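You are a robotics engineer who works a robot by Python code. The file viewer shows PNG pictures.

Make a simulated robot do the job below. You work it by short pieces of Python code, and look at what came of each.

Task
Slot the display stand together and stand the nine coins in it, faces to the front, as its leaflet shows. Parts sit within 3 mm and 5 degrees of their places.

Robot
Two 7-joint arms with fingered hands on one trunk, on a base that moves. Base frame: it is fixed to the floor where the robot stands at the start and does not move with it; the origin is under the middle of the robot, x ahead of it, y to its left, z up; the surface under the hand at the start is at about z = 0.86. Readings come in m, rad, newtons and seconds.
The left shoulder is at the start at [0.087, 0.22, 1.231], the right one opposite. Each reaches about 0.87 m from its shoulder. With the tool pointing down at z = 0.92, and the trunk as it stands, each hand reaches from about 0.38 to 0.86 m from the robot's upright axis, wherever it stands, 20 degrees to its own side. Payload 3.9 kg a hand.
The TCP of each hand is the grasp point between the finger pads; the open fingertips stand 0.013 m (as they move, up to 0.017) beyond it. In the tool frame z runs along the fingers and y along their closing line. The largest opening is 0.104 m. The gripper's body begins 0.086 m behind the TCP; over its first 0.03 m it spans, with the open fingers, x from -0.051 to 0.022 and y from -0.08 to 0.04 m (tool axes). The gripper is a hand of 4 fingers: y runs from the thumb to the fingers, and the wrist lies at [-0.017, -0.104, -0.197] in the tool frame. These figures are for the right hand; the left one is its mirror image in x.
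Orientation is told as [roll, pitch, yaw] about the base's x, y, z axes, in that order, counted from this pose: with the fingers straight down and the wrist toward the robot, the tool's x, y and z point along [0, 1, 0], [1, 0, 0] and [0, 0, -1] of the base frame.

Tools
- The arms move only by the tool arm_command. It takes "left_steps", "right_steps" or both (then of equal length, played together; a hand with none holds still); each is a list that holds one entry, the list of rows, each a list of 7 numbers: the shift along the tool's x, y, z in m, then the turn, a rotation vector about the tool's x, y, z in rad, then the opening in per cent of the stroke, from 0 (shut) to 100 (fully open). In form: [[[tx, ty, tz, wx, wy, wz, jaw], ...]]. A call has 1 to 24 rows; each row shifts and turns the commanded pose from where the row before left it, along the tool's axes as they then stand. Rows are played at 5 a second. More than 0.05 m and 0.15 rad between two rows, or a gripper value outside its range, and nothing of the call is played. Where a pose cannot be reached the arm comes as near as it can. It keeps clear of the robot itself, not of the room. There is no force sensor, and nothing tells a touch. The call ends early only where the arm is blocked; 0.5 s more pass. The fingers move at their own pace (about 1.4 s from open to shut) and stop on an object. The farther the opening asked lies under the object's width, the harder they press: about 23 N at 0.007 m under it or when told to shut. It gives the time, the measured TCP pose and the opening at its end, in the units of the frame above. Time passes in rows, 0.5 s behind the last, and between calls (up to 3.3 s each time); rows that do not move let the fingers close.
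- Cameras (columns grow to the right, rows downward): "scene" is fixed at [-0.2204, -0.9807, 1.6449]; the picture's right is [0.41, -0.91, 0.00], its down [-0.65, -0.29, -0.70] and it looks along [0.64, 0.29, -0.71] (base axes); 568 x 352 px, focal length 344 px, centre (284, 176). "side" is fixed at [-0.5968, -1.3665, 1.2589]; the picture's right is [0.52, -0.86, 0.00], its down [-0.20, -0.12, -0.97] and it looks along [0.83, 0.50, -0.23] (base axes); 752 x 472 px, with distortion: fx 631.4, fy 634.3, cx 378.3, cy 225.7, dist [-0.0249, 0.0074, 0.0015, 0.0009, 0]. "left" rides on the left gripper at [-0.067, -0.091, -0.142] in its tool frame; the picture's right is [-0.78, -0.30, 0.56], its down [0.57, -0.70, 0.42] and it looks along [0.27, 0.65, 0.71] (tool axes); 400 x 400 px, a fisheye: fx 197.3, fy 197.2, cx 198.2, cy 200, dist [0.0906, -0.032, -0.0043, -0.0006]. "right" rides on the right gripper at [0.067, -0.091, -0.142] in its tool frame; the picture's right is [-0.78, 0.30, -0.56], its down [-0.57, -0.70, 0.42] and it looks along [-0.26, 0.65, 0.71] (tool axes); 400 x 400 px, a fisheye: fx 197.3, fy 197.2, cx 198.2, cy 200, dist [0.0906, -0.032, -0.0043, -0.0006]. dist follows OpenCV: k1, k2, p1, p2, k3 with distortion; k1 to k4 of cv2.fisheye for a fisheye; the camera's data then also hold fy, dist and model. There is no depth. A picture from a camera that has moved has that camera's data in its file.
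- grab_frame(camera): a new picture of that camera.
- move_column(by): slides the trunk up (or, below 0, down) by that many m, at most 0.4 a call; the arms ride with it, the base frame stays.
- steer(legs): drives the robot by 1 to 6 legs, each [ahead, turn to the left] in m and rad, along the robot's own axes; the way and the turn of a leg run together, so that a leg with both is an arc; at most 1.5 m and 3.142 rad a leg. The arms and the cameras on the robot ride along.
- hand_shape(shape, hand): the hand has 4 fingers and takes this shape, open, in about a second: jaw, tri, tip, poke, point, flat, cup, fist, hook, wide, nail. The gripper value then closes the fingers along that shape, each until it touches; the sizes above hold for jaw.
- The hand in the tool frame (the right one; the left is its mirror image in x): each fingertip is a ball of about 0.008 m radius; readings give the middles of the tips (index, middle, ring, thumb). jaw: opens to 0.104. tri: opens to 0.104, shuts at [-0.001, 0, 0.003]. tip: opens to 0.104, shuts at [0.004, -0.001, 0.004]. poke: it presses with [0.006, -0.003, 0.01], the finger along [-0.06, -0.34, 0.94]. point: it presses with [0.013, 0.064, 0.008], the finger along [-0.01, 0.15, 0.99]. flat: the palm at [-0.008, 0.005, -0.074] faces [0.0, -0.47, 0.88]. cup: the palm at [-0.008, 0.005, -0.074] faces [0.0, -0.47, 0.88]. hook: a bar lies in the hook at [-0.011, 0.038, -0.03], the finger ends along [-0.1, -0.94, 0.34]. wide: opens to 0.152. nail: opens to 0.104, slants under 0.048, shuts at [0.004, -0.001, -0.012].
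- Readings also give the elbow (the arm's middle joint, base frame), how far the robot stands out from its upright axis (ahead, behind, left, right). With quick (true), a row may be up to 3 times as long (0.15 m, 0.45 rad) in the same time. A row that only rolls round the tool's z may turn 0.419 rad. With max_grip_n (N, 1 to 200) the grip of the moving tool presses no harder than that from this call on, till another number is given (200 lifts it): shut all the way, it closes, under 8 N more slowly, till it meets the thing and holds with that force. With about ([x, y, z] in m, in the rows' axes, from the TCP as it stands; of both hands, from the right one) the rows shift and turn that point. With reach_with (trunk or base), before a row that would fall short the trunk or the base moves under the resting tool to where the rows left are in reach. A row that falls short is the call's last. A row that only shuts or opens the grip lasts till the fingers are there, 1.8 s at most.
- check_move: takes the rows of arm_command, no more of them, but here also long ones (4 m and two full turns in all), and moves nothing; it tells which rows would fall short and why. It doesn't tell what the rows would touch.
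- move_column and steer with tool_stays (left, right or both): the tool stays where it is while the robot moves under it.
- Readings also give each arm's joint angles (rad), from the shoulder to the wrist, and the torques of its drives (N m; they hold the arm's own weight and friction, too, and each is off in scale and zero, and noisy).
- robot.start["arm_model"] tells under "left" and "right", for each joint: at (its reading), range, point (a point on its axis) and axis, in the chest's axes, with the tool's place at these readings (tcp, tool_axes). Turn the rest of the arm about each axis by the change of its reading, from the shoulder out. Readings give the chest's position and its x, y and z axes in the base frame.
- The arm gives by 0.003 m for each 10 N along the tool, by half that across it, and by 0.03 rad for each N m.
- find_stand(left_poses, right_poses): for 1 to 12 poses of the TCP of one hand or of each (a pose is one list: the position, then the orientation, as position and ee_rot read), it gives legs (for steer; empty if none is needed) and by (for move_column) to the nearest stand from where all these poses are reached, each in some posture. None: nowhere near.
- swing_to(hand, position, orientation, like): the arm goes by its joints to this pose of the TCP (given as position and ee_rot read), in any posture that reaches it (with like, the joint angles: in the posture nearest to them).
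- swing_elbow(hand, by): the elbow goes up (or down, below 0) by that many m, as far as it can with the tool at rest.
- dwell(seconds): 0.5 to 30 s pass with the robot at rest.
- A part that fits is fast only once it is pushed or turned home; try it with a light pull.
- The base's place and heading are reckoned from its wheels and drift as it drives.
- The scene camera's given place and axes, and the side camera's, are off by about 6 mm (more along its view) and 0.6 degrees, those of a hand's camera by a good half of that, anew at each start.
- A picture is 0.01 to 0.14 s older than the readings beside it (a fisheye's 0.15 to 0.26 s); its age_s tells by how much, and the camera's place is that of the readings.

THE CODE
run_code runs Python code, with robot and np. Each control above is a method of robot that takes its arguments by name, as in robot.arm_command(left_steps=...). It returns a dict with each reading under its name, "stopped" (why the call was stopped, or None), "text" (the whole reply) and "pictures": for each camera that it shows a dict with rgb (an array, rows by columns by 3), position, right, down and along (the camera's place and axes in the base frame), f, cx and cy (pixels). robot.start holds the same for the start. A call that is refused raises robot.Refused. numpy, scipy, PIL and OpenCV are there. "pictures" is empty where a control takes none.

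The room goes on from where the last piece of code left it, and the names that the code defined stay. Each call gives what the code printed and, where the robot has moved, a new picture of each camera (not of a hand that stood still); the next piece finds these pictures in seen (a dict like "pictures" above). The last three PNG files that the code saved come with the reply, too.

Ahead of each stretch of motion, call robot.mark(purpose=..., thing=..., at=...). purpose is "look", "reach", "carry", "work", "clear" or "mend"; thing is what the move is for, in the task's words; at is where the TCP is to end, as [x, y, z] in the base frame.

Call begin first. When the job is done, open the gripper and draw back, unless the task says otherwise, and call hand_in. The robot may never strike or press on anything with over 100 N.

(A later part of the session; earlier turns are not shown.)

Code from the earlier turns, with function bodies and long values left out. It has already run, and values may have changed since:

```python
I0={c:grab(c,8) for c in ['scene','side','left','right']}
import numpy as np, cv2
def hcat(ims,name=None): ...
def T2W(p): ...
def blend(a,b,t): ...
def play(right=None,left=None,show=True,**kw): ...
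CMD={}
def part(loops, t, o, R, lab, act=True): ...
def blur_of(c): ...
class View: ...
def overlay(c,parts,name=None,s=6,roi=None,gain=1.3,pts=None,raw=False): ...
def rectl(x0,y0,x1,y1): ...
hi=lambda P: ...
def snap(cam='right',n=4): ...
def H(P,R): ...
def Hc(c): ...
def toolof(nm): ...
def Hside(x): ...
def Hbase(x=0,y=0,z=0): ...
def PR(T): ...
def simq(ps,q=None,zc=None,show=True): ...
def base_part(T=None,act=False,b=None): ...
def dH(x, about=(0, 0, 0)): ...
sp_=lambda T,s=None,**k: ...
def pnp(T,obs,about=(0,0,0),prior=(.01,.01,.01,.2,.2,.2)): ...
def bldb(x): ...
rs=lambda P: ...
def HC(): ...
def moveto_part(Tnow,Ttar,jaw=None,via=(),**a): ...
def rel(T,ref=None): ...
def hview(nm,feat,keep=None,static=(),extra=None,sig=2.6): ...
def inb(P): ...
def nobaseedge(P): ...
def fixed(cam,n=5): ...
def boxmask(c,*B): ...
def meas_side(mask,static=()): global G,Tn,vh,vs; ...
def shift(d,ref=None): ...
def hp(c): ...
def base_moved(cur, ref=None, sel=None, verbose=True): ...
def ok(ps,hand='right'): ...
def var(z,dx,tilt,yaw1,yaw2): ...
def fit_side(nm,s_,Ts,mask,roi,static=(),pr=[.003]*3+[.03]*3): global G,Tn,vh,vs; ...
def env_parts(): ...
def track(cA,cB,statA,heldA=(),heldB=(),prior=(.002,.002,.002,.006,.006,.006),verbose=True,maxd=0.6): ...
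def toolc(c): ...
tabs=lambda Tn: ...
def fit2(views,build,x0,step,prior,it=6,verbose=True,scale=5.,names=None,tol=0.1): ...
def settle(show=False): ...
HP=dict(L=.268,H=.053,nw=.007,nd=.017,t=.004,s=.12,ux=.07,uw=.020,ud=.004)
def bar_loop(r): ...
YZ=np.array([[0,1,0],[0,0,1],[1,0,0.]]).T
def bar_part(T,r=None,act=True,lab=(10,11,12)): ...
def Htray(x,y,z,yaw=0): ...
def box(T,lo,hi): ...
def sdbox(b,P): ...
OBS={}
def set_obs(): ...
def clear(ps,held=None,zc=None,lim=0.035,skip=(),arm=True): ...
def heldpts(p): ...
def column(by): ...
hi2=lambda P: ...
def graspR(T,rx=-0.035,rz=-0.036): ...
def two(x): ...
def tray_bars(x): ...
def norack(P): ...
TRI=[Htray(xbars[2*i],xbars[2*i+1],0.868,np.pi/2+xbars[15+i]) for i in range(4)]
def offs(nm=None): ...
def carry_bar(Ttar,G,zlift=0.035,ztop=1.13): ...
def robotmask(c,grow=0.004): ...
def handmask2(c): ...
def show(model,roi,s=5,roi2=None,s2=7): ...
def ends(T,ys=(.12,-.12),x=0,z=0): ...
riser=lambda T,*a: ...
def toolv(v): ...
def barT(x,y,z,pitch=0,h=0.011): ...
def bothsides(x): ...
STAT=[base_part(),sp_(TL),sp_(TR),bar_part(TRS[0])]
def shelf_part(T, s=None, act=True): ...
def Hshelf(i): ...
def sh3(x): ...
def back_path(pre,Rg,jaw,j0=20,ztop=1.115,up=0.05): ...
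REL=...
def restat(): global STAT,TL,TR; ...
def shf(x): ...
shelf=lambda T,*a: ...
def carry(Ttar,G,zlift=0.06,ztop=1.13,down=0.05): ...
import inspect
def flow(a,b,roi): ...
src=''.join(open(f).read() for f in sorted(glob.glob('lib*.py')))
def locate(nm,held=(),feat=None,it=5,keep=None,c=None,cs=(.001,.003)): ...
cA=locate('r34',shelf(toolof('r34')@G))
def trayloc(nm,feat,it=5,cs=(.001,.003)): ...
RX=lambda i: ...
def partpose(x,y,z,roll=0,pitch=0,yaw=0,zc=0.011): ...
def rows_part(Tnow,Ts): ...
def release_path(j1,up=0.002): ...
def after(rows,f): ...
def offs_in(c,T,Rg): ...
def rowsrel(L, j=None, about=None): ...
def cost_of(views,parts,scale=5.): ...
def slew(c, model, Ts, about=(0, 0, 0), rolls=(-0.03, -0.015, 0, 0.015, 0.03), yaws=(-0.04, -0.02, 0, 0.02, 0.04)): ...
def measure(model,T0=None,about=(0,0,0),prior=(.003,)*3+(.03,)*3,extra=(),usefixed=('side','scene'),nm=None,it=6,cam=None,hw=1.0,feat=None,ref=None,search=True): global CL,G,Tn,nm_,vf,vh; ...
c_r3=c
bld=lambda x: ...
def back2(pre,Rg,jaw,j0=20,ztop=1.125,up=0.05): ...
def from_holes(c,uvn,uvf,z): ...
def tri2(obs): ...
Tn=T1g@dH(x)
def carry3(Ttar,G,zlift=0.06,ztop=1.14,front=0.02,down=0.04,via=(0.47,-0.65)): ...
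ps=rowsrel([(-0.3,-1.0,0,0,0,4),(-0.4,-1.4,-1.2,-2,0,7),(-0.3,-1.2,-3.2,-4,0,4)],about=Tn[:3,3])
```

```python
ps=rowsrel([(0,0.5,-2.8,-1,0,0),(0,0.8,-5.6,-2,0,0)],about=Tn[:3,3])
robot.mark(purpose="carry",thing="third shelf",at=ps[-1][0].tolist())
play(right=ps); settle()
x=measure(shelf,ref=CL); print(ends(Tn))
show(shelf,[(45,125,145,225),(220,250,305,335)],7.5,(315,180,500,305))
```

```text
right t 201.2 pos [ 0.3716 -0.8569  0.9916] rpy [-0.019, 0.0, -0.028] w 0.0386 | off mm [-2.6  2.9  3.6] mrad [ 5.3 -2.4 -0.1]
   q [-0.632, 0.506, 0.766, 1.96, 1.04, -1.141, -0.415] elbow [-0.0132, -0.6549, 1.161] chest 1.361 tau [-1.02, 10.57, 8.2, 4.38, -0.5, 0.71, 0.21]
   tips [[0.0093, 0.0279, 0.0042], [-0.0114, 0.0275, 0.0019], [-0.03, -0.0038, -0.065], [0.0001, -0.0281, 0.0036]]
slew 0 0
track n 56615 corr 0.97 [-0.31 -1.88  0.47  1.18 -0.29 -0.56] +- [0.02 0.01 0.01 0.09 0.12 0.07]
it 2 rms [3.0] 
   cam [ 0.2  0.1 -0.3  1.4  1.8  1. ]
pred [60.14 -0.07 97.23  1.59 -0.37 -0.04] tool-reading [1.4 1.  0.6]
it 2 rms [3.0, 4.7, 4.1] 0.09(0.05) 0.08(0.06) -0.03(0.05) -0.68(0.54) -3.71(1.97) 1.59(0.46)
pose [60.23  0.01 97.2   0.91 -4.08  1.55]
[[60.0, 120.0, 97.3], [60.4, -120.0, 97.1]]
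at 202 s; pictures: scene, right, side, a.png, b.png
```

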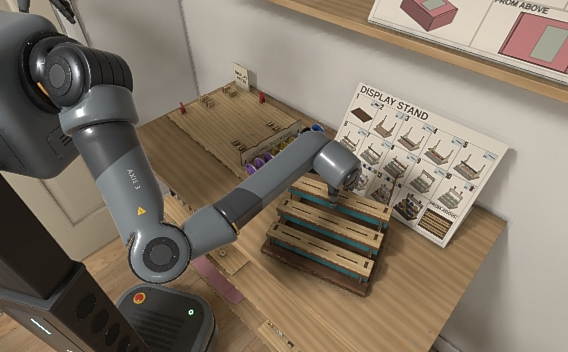

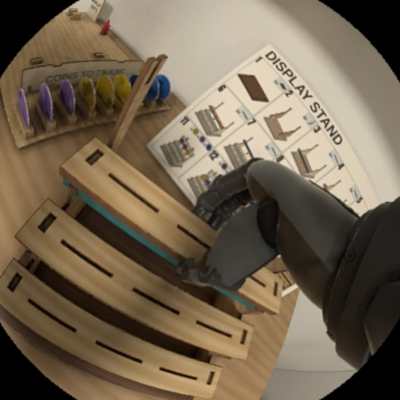

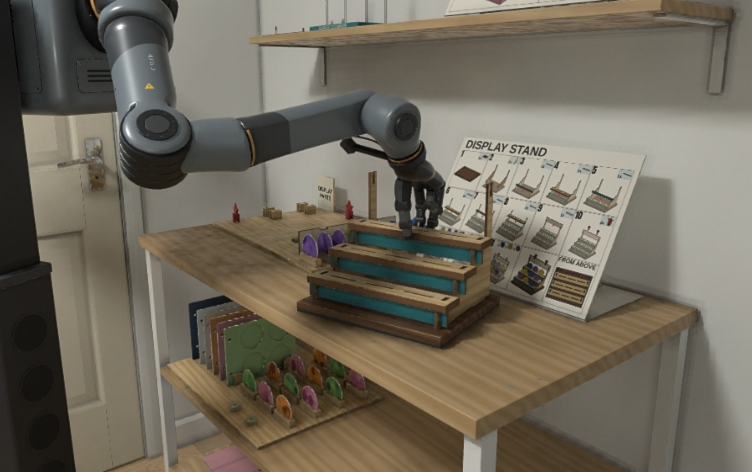

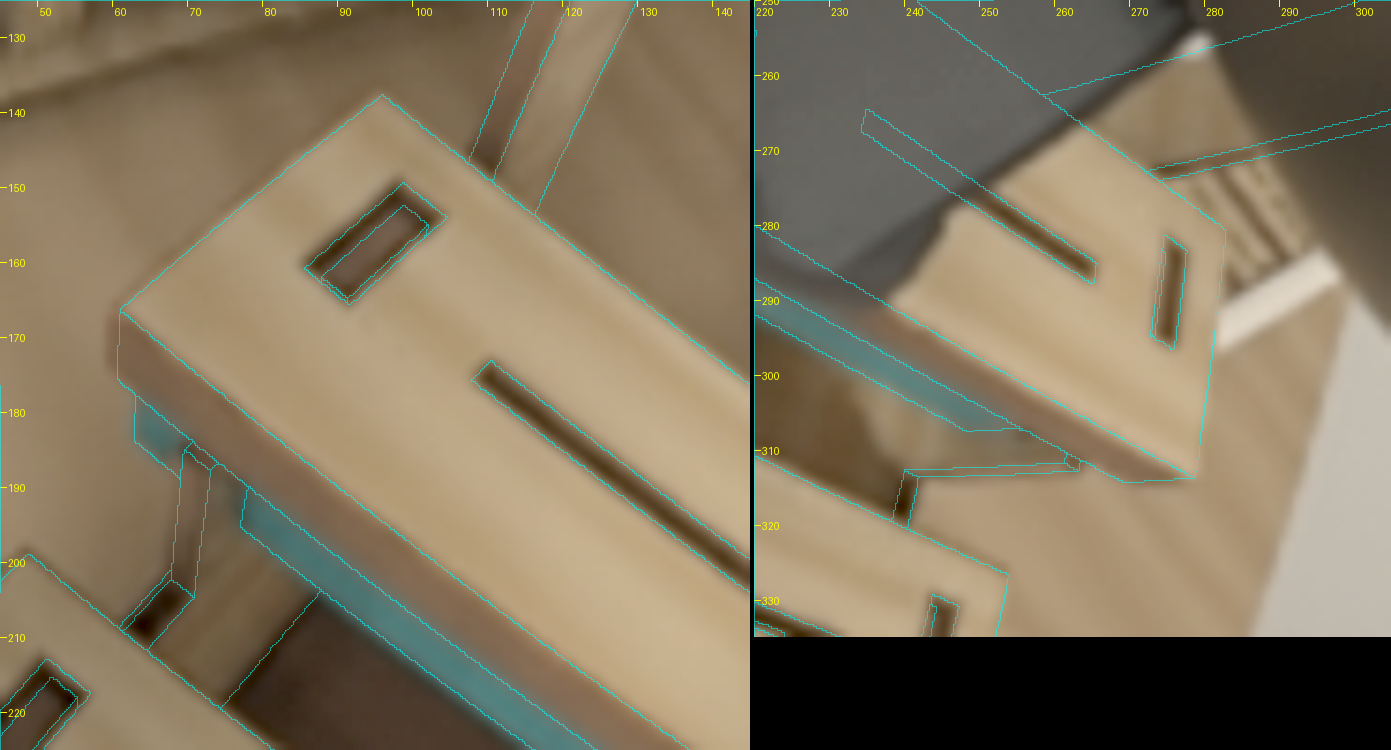

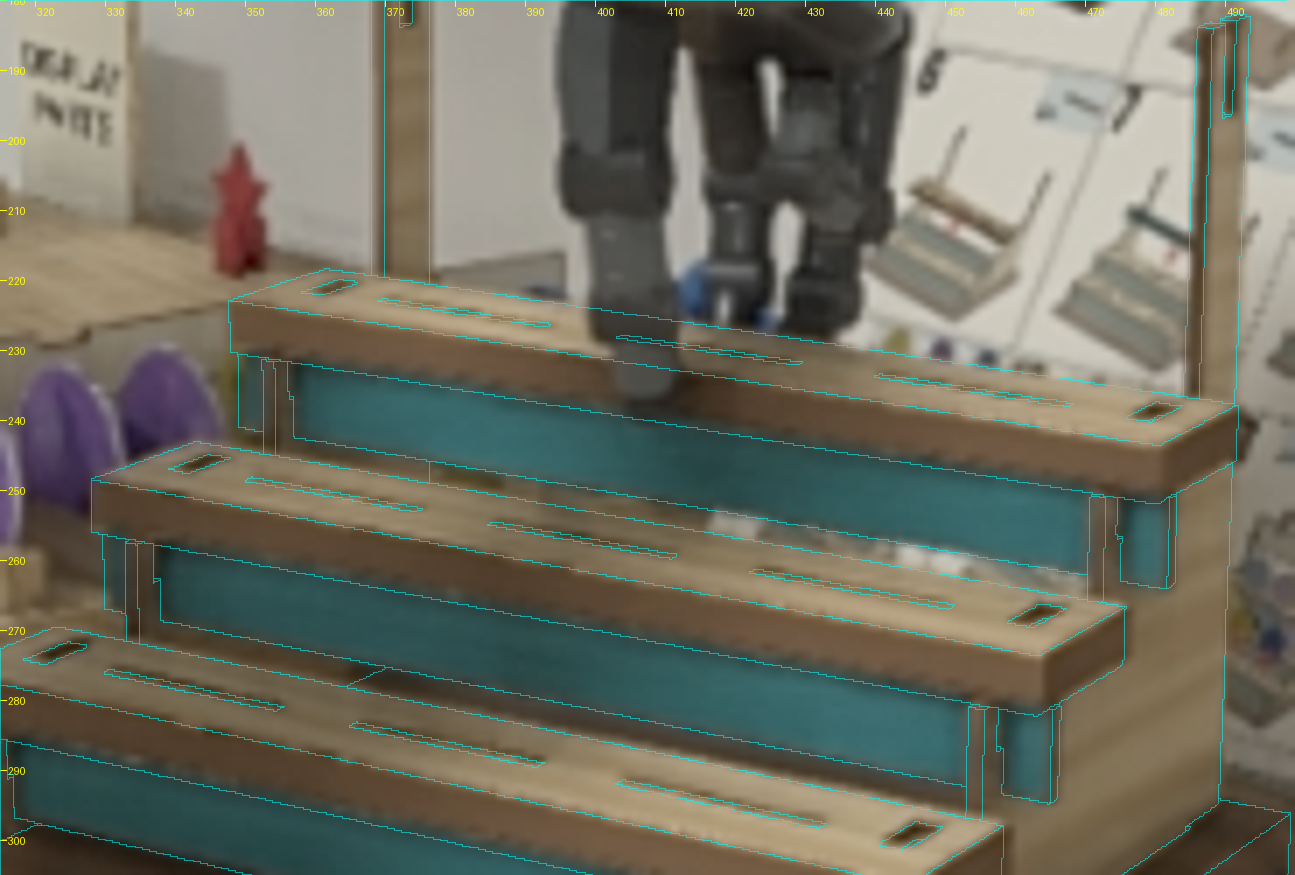

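```python
REL.append(('shelf',H([0.0602,0.0,0.0972],np.eye(3)))); restat()
OBS['shelf3']=box(Hbase(),[.033,-.134,.097],[.0775,.134,.1112])
i=src.find('class View'); print(src[i:i+3200])
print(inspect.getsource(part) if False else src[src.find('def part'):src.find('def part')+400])
a=overlay(c_r3,[],s=4.5,roi=(0,205,290,400),gain=1.7); hcat([a],'a.png')
overlay(CL,[],'b.png',s=8,roi=(0,45,180,160),gain=1.6)
```

```text
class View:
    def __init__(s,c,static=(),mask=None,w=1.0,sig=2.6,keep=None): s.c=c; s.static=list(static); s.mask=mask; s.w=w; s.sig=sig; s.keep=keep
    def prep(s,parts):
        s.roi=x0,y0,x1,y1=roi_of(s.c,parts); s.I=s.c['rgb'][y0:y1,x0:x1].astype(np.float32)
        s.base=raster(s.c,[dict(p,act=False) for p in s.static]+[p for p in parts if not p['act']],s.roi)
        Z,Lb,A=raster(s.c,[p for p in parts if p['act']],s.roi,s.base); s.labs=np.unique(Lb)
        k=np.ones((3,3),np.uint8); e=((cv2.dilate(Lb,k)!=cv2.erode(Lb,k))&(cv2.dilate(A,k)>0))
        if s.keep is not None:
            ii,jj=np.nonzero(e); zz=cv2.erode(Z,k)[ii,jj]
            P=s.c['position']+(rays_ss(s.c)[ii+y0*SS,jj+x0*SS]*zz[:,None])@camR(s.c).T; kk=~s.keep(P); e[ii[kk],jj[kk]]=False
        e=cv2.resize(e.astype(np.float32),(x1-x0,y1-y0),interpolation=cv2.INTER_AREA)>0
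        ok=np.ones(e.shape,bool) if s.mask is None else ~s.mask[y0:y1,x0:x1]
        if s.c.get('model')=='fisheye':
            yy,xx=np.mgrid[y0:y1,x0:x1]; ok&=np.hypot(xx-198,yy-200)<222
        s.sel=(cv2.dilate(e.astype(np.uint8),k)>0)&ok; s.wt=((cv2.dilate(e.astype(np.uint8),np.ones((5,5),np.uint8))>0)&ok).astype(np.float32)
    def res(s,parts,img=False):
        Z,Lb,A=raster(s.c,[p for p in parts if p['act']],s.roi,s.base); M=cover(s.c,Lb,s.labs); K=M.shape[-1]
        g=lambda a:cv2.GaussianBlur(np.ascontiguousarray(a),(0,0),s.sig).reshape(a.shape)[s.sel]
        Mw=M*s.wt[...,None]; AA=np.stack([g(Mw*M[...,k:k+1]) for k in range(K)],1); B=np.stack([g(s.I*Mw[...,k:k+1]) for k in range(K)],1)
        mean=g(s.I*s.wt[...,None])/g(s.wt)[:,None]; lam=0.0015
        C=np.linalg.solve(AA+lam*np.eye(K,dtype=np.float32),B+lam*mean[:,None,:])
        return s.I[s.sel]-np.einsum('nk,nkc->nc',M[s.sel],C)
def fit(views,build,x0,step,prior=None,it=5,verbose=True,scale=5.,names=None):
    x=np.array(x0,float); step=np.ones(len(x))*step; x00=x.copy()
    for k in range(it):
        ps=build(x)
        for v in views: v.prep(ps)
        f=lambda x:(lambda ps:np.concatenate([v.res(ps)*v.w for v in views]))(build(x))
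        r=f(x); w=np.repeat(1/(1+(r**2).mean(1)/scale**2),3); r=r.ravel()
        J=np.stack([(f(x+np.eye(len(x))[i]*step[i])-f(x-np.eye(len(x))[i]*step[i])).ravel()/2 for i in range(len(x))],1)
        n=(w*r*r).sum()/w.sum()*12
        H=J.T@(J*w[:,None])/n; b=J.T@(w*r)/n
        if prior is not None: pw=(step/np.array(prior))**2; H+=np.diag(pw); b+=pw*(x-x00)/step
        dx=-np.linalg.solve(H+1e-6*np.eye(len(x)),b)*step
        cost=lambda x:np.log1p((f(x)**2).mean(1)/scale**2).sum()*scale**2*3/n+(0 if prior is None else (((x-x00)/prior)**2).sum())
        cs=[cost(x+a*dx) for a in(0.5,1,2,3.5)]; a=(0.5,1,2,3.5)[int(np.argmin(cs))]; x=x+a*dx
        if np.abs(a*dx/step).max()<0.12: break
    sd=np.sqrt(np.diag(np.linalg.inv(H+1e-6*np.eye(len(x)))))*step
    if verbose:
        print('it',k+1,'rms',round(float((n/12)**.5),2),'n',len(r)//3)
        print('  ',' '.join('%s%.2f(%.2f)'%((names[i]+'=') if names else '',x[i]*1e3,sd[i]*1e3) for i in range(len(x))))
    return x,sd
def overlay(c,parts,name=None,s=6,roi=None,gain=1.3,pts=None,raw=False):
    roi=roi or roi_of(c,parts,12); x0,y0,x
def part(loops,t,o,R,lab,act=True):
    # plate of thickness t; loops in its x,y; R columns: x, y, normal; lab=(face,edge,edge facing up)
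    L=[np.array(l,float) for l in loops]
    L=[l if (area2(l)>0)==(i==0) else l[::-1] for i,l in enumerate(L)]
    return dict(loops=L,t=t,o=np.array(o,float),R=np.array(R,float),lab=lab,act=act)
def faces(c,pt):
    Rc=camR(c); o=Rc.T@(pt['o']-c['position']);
at 202 s; pictures: a.png, b.png
```

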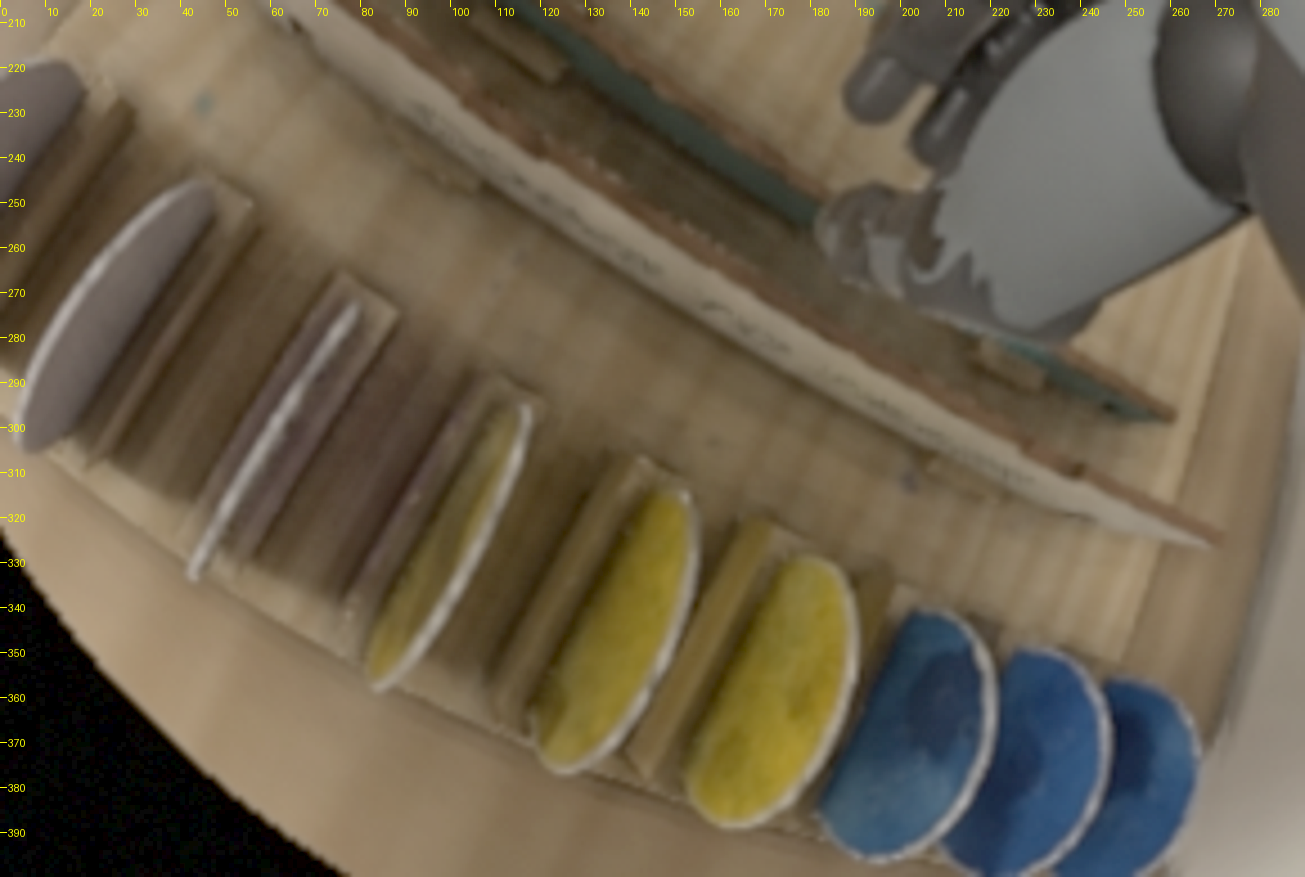

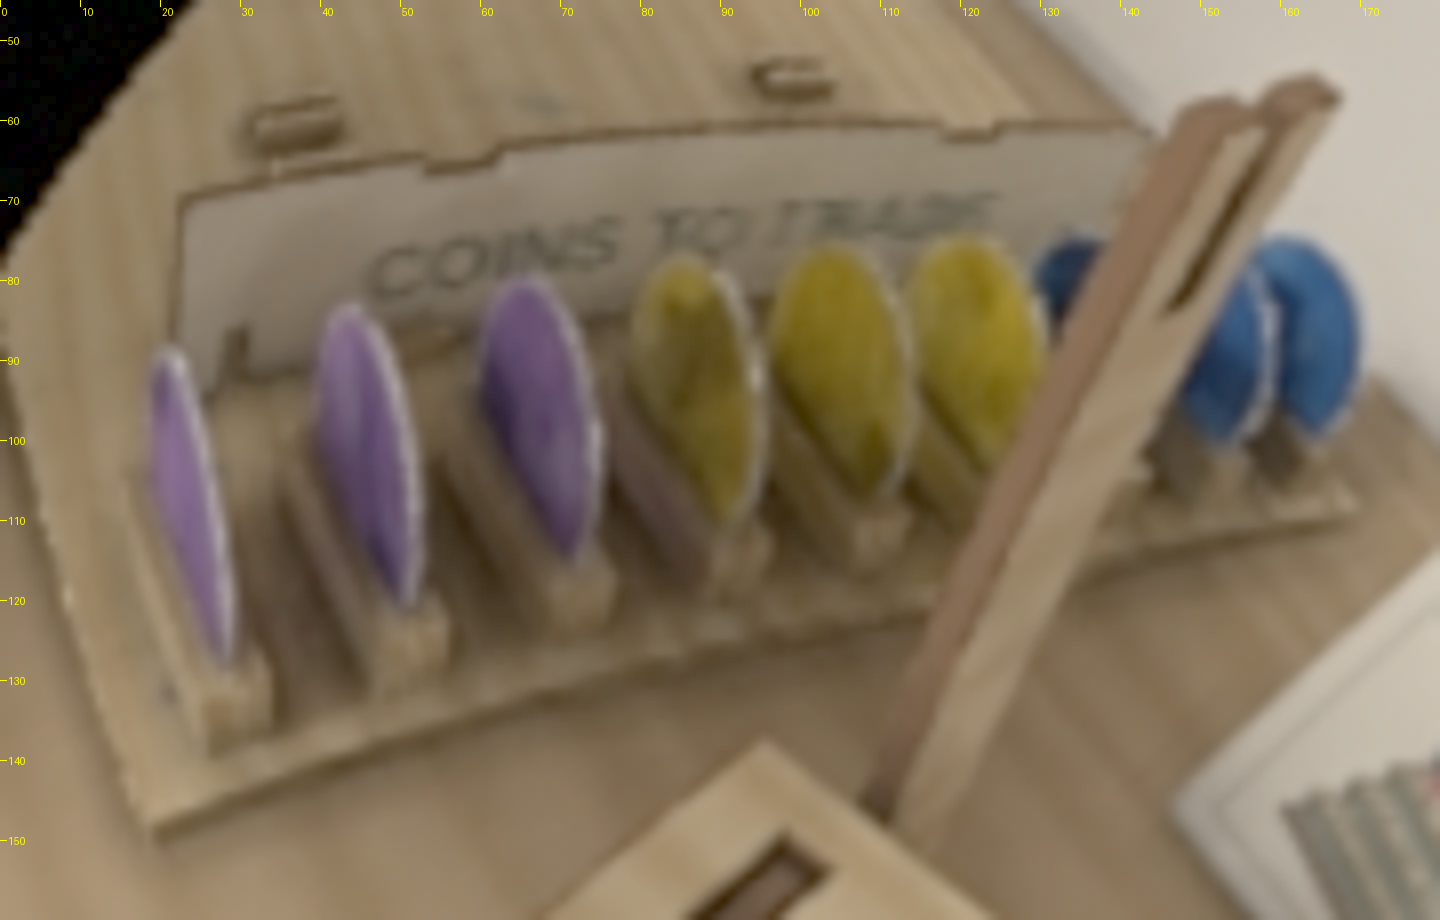

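```python
CP=dict(D=.064,t=.003)
def circ(r,n=40): a=np.arange(n)*2*np.pi/n; return np.c_[np.cos(a),np.sin(a)]*r
def coin_part(T,lab=(20,21,21),D=None,t=None,act=True): return part([circ((D or CP['D'])/2)],t or CP['t'],T[:3,3],T[:3,:3]@YZ,lab,act)
ZT=0.8675
def coinrow(x0,p,y0,zc,D,t,Lr,Wr,Hr,dyaw=0,idx=range(9),racks=True):
    out=[]
    for i in idx:
        T=Htray(x0+i*p,y0+dyaw*i*p,zc); out.append(coin_part(T,(20+2*(i%2),21,21),D,t))
        if racks: out.append(part([rectl(-Lr/2,0,Lr/2,Hr)],Wr,T2W([x0+i*p,y0+dyaw*i*p,ZT]),T[:3,:3]@YZ,(24,25,26)))
    return out
q0=[0.028,0.0355,-0.492,0.9035,0.064,0.003,0.066,0.014,0.018]
P_=coinrow(*q0)
overlay(c_r3,P_,'a.png',s=4.5,roi=(0,205,290,400),gain=1.7)
overlay(CL,P_,'b.png',s=7,roi=(0,45,180,160),gain=1.6)
```

```text
at 202 s; pictures: a.png, b.png
```

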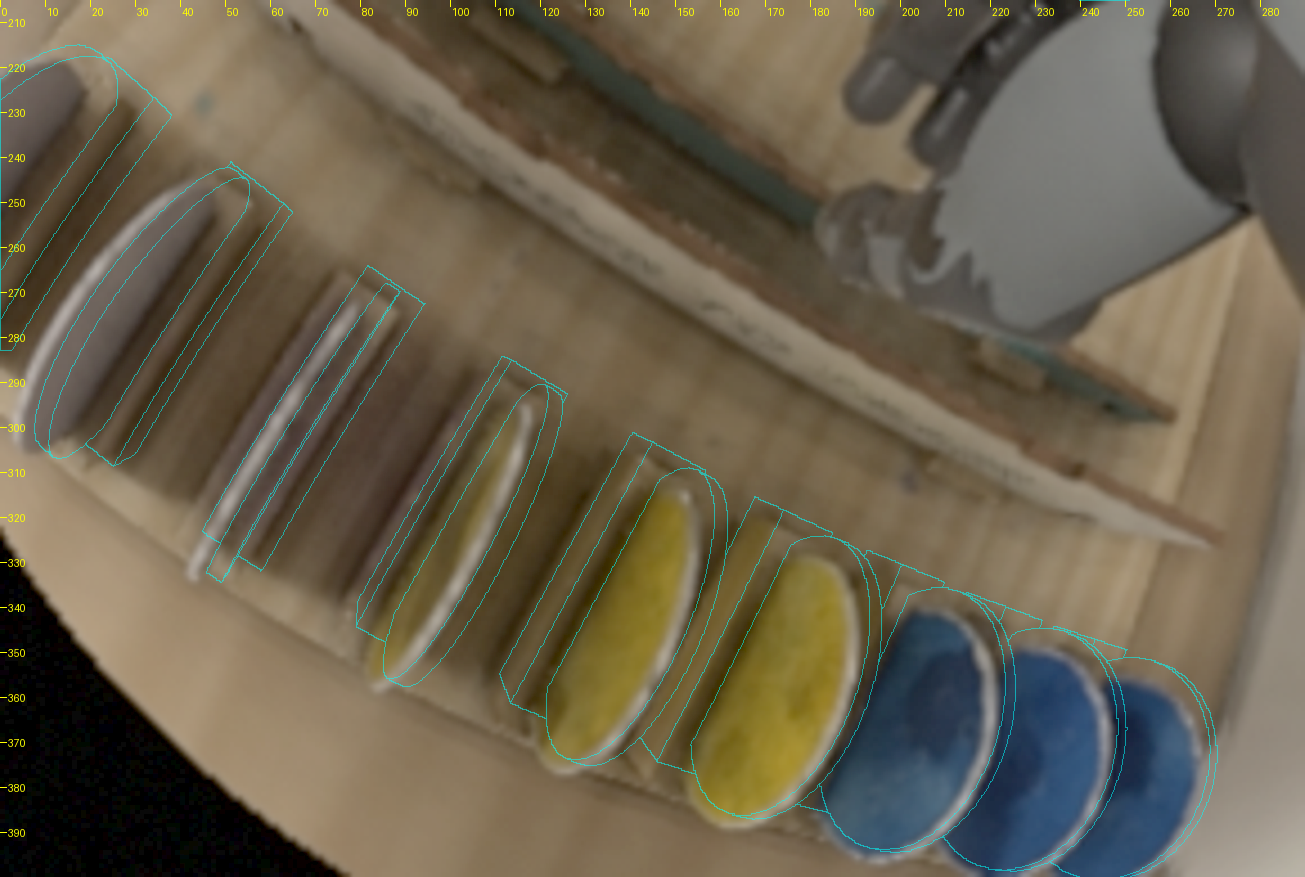

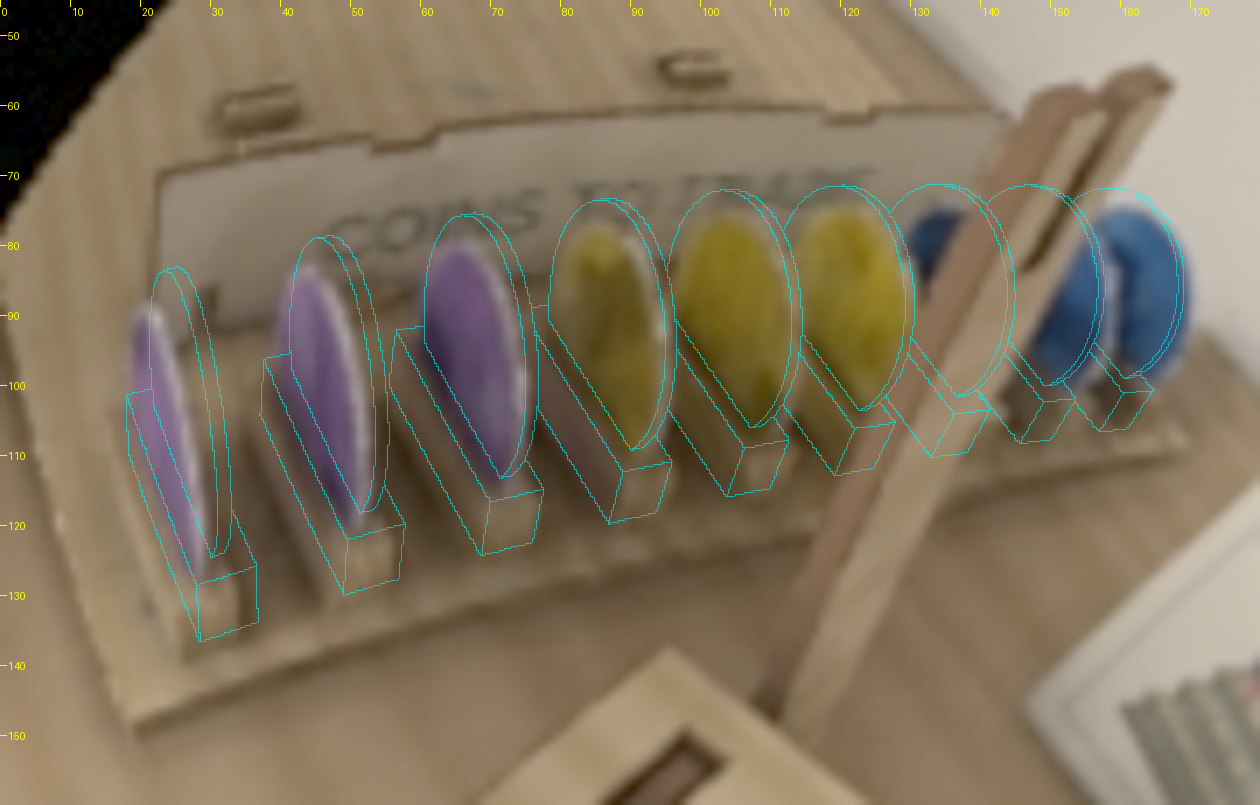

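```python
q0=[0.0245,0.036,-0.4955,0.8990,0.061,0.0025,0.066,0.013,0.018,0]
f0=dict(fixed('side'),rgb=I0['side']['rgb'])
def mkviews():
    vs=[View(c_r3,[bar_part(TRI[3],HP)],mask=handmask2(c_r3)),View(CL,STAT+[bar_part(TRI[3],HP,lab=(13,17,18))],mask=handmask2(CL)),View(cA,STAT[:3]+[bar_part(TRI[3],HP,lab=(13,17,18))],mask=handmask2(cA))]
    for v in vs[1:]: v.cs=[.0005]*3+[.003]*3
    return vs
vs=mkviews()
qx,sd=fit2(vs,lambda x:coinrow(*x),q0,[.0005,.0001,.0005,.0005,.0005,.0003,.0005,.0005,.0005,.002],[.004,.001,.004,.004,.004,.001,.005,.003,.003,.01],it=9,names='x0 p y zc D t Lr Wr Hr dy'.split())
P_=coinrow(*qx)
overlay(vs[0].c,P_,'a.png',s=4.5,roi=(0,205,290,400),gain=1.7)
overlay(vs[1].c,P_,'b.png',s=7,roi=(0,45,180,160),gain=1.6)
overlay(f0,P_,'c.png',s=9,roi=(290,205,440,285),gain=1.3)
```

```text
it 9 rms [3.3, 3.3, 3.5] x0=21.49(0.09) p=37.06(0.04) y=-497.09(0.11) zc=898.31(0.21) D=62.59(0.16) t=2.01(0.04) Lr=67.36(0.35) Wr=13.79(0.22) Hr=18.72(0.27) dy=-2.00(0.53)
   cam [-0.3  0.   0.2 -2.7  0.8 -1.4]
   cam [-0.1  0.3 -0.7 -0.   1.1 -1.3]
at 202 s; pictures: a.png, b.png, c.png
```

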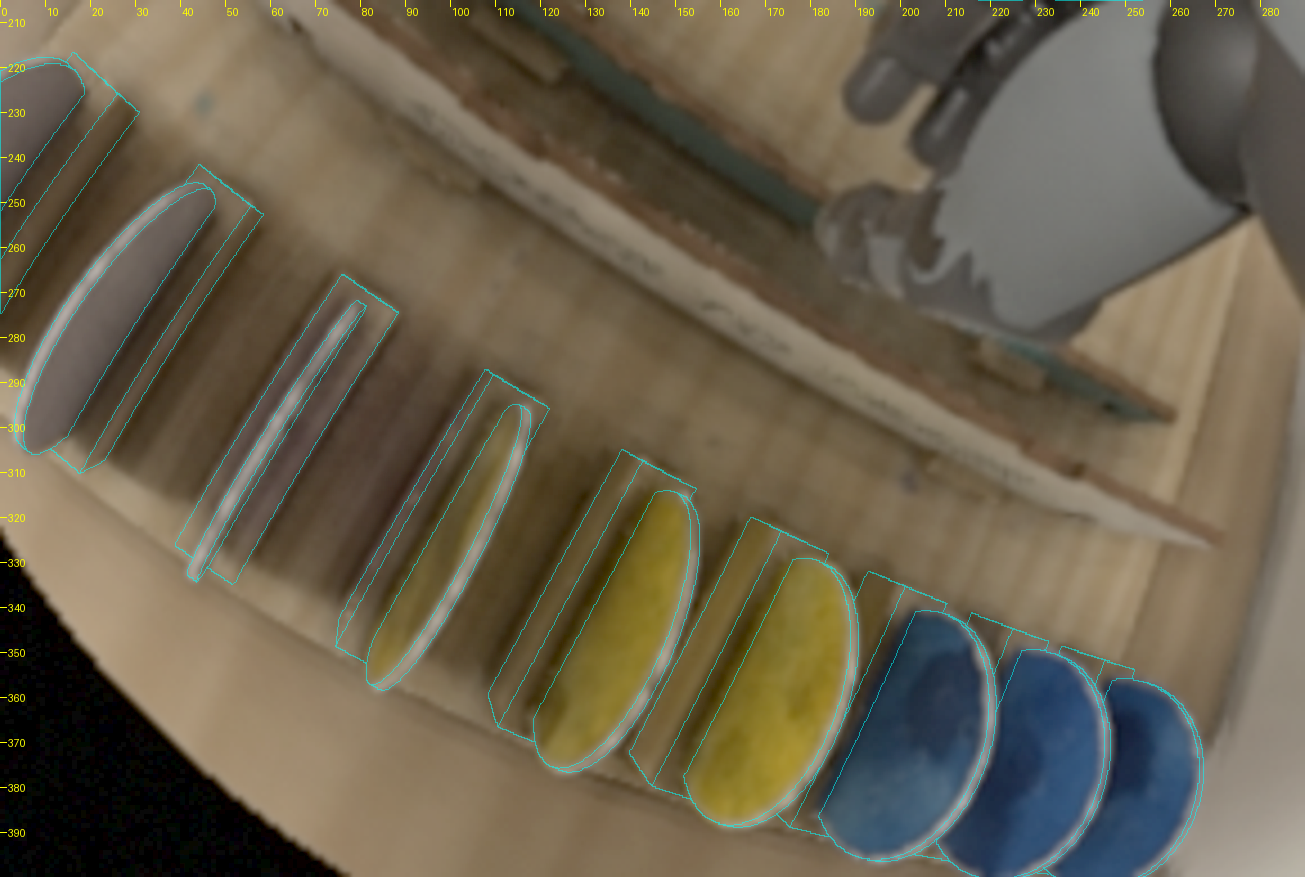

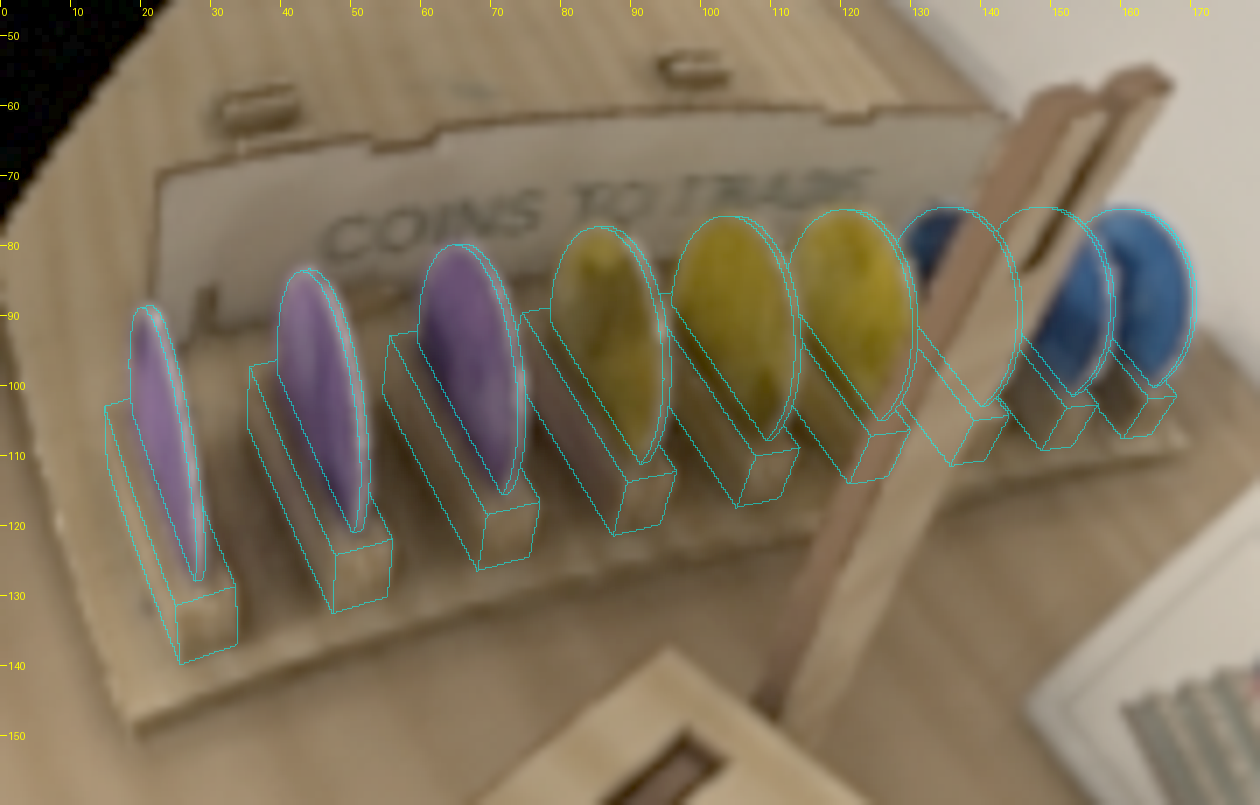

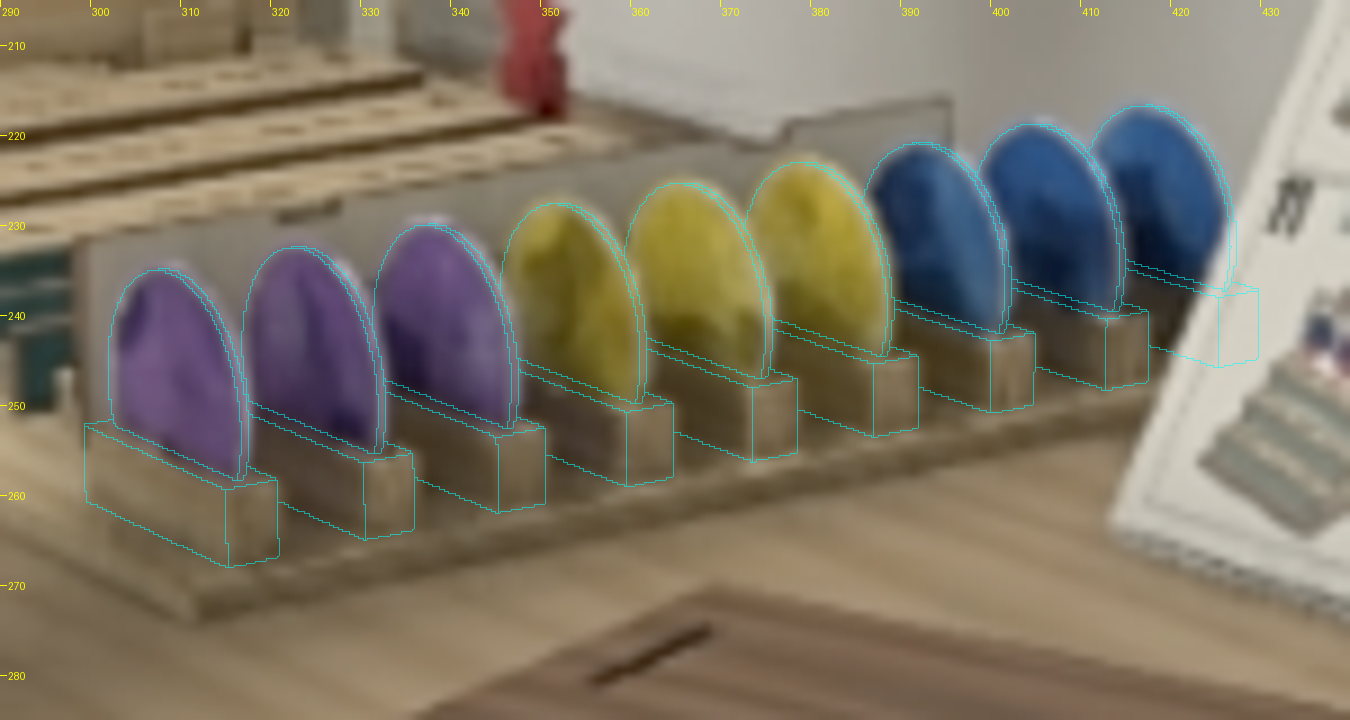

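```python
CP.update(D=0.0626,t=0.0022); QX=qx.copy()
TC=[Htray(QX[0]+i*QX[1],QX[2]+QX[9]*i*QX[1],QX[3]) for i in range(9)]
OBS.pop('coins')
OBS['coinsA']=box(Htray(0,0,0),[.02,-.515,.86],[.32,-.479,.930]); OBS['coinsB']=box(Htray(0,0,0),[.02,-.531,.86],[.32,-.464,.920])
Tg=TRI[3]; Pg=(Tg@[0.0-0.002,-0.002,0.045,1])[:3]; Rg=graspR(Tg,rx=-0.06,rz=-0.045); pre=Pg+[0,0,0.035]
rel_=release_path(58)
def back3(pre,Rg,jaw,j0=20,ztop=1.125,up=0.05,last=(-0.04,-0.02,0.06)):
    P0,R0_,_=CMD['right']; mid=lambda t:blend((P0,R0_,0),(pre,Rg,0),t)[1]
    return [(P0+[0,0,up],R0_,j0,0.03,0.04),(np.array([min(P0[0],0.35),-0.80,ztop]),mid(0.1),j0,None,0.08),(np.array([0.47,-0.65,ztop-0.015]),mid(0.5),(j0+jaw)/2,None,0.08),(pre+last,mid(0.95),jaw,None,0.06),(pre,Rg,jaw)]
ps=rel_+after(rel_,lambda:back3(pre,Rg,18,j0=58))
clear(ps+[(Pg,Rg,18)]); print(len(ps))
```

```text
rows 18 near: {'hand/shelf2': (29, 1), 'hand/riser3': (2, 1), 'hand/shelf3': (-12, 1), 'hand/postL': (28, 8), 'hand/coinsA': (13, 18), 'hand/header': (8, 18), 'hand/coinsB': (10, 18), 'arm/postL': (23, 18)}
   min wrist-shoulder 0.353 max 0.563
17
at 202 s; pictures: none, as the robot has not moved
```

```python
robot.mark(purpose="clear",thing="third shelf",at=ps[3][0].tolist())
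play(right=ps[:2],show=False)
robot.mark(purpose="reach",thing="header",at=Pg.tolist())
play(right=ps[2:]); settle()
THUMB=(176,240,215,282)
header=lambda T:[bar_part(T,HP,lab=(13,17,18))]
nm=snap(); feat=header(TRI[3])+coinrow(*QX)
c=trayloc(nm,feat); e=offs_in(c,TRI[3],Rg); print(e*1e3); c_hd=c; nm_hd=nm
overlay(c,feat,'a.png',s=3.6,roi=(0,120,330,400),gain=1.8)
f=fixed('side'); overlay(f,STAT,'b.png',s=6,roi=(290,150,505,350))
```

```text
right t 206.8 pos [ 0.6007 -0.5627  0.9497] rpy [0.0, -0.062, 1.211] w 0.018 | off mm [-2.9  4.2  1.7] mrad [2.9 1.8 5.5]
   q [0.161, 0.778, -0.042, 1.525, 1.393, -1.293, -1.073] elbow [0.2243, -0.6774, 1.1659] chest 1.3623 tau [14.95, 11.02, 8.71, 4.39, -0.06, 0.31, 0.14]
   tips [[0.0081, 0.0166, 0.0034], [-0.0115, 0.017, 0.004], [-0.03, -0.0077, -0.0542], [0.0003, -0.0181, 0.0029]]
it 5 rms [3.1] 
   cam [-1.   0.1  2.   0.2  1.1 -0.1]
tool in part frame: seen [ 1.78  0.64 79.98  2.97 -1.45  4.  ]  cmd [-2. -2. 80.  0. -0.  0.]
[ 3.7827  2.6424 -0.0233]
at 207 s; pictures: scene, right, side, a.png, b.png
```

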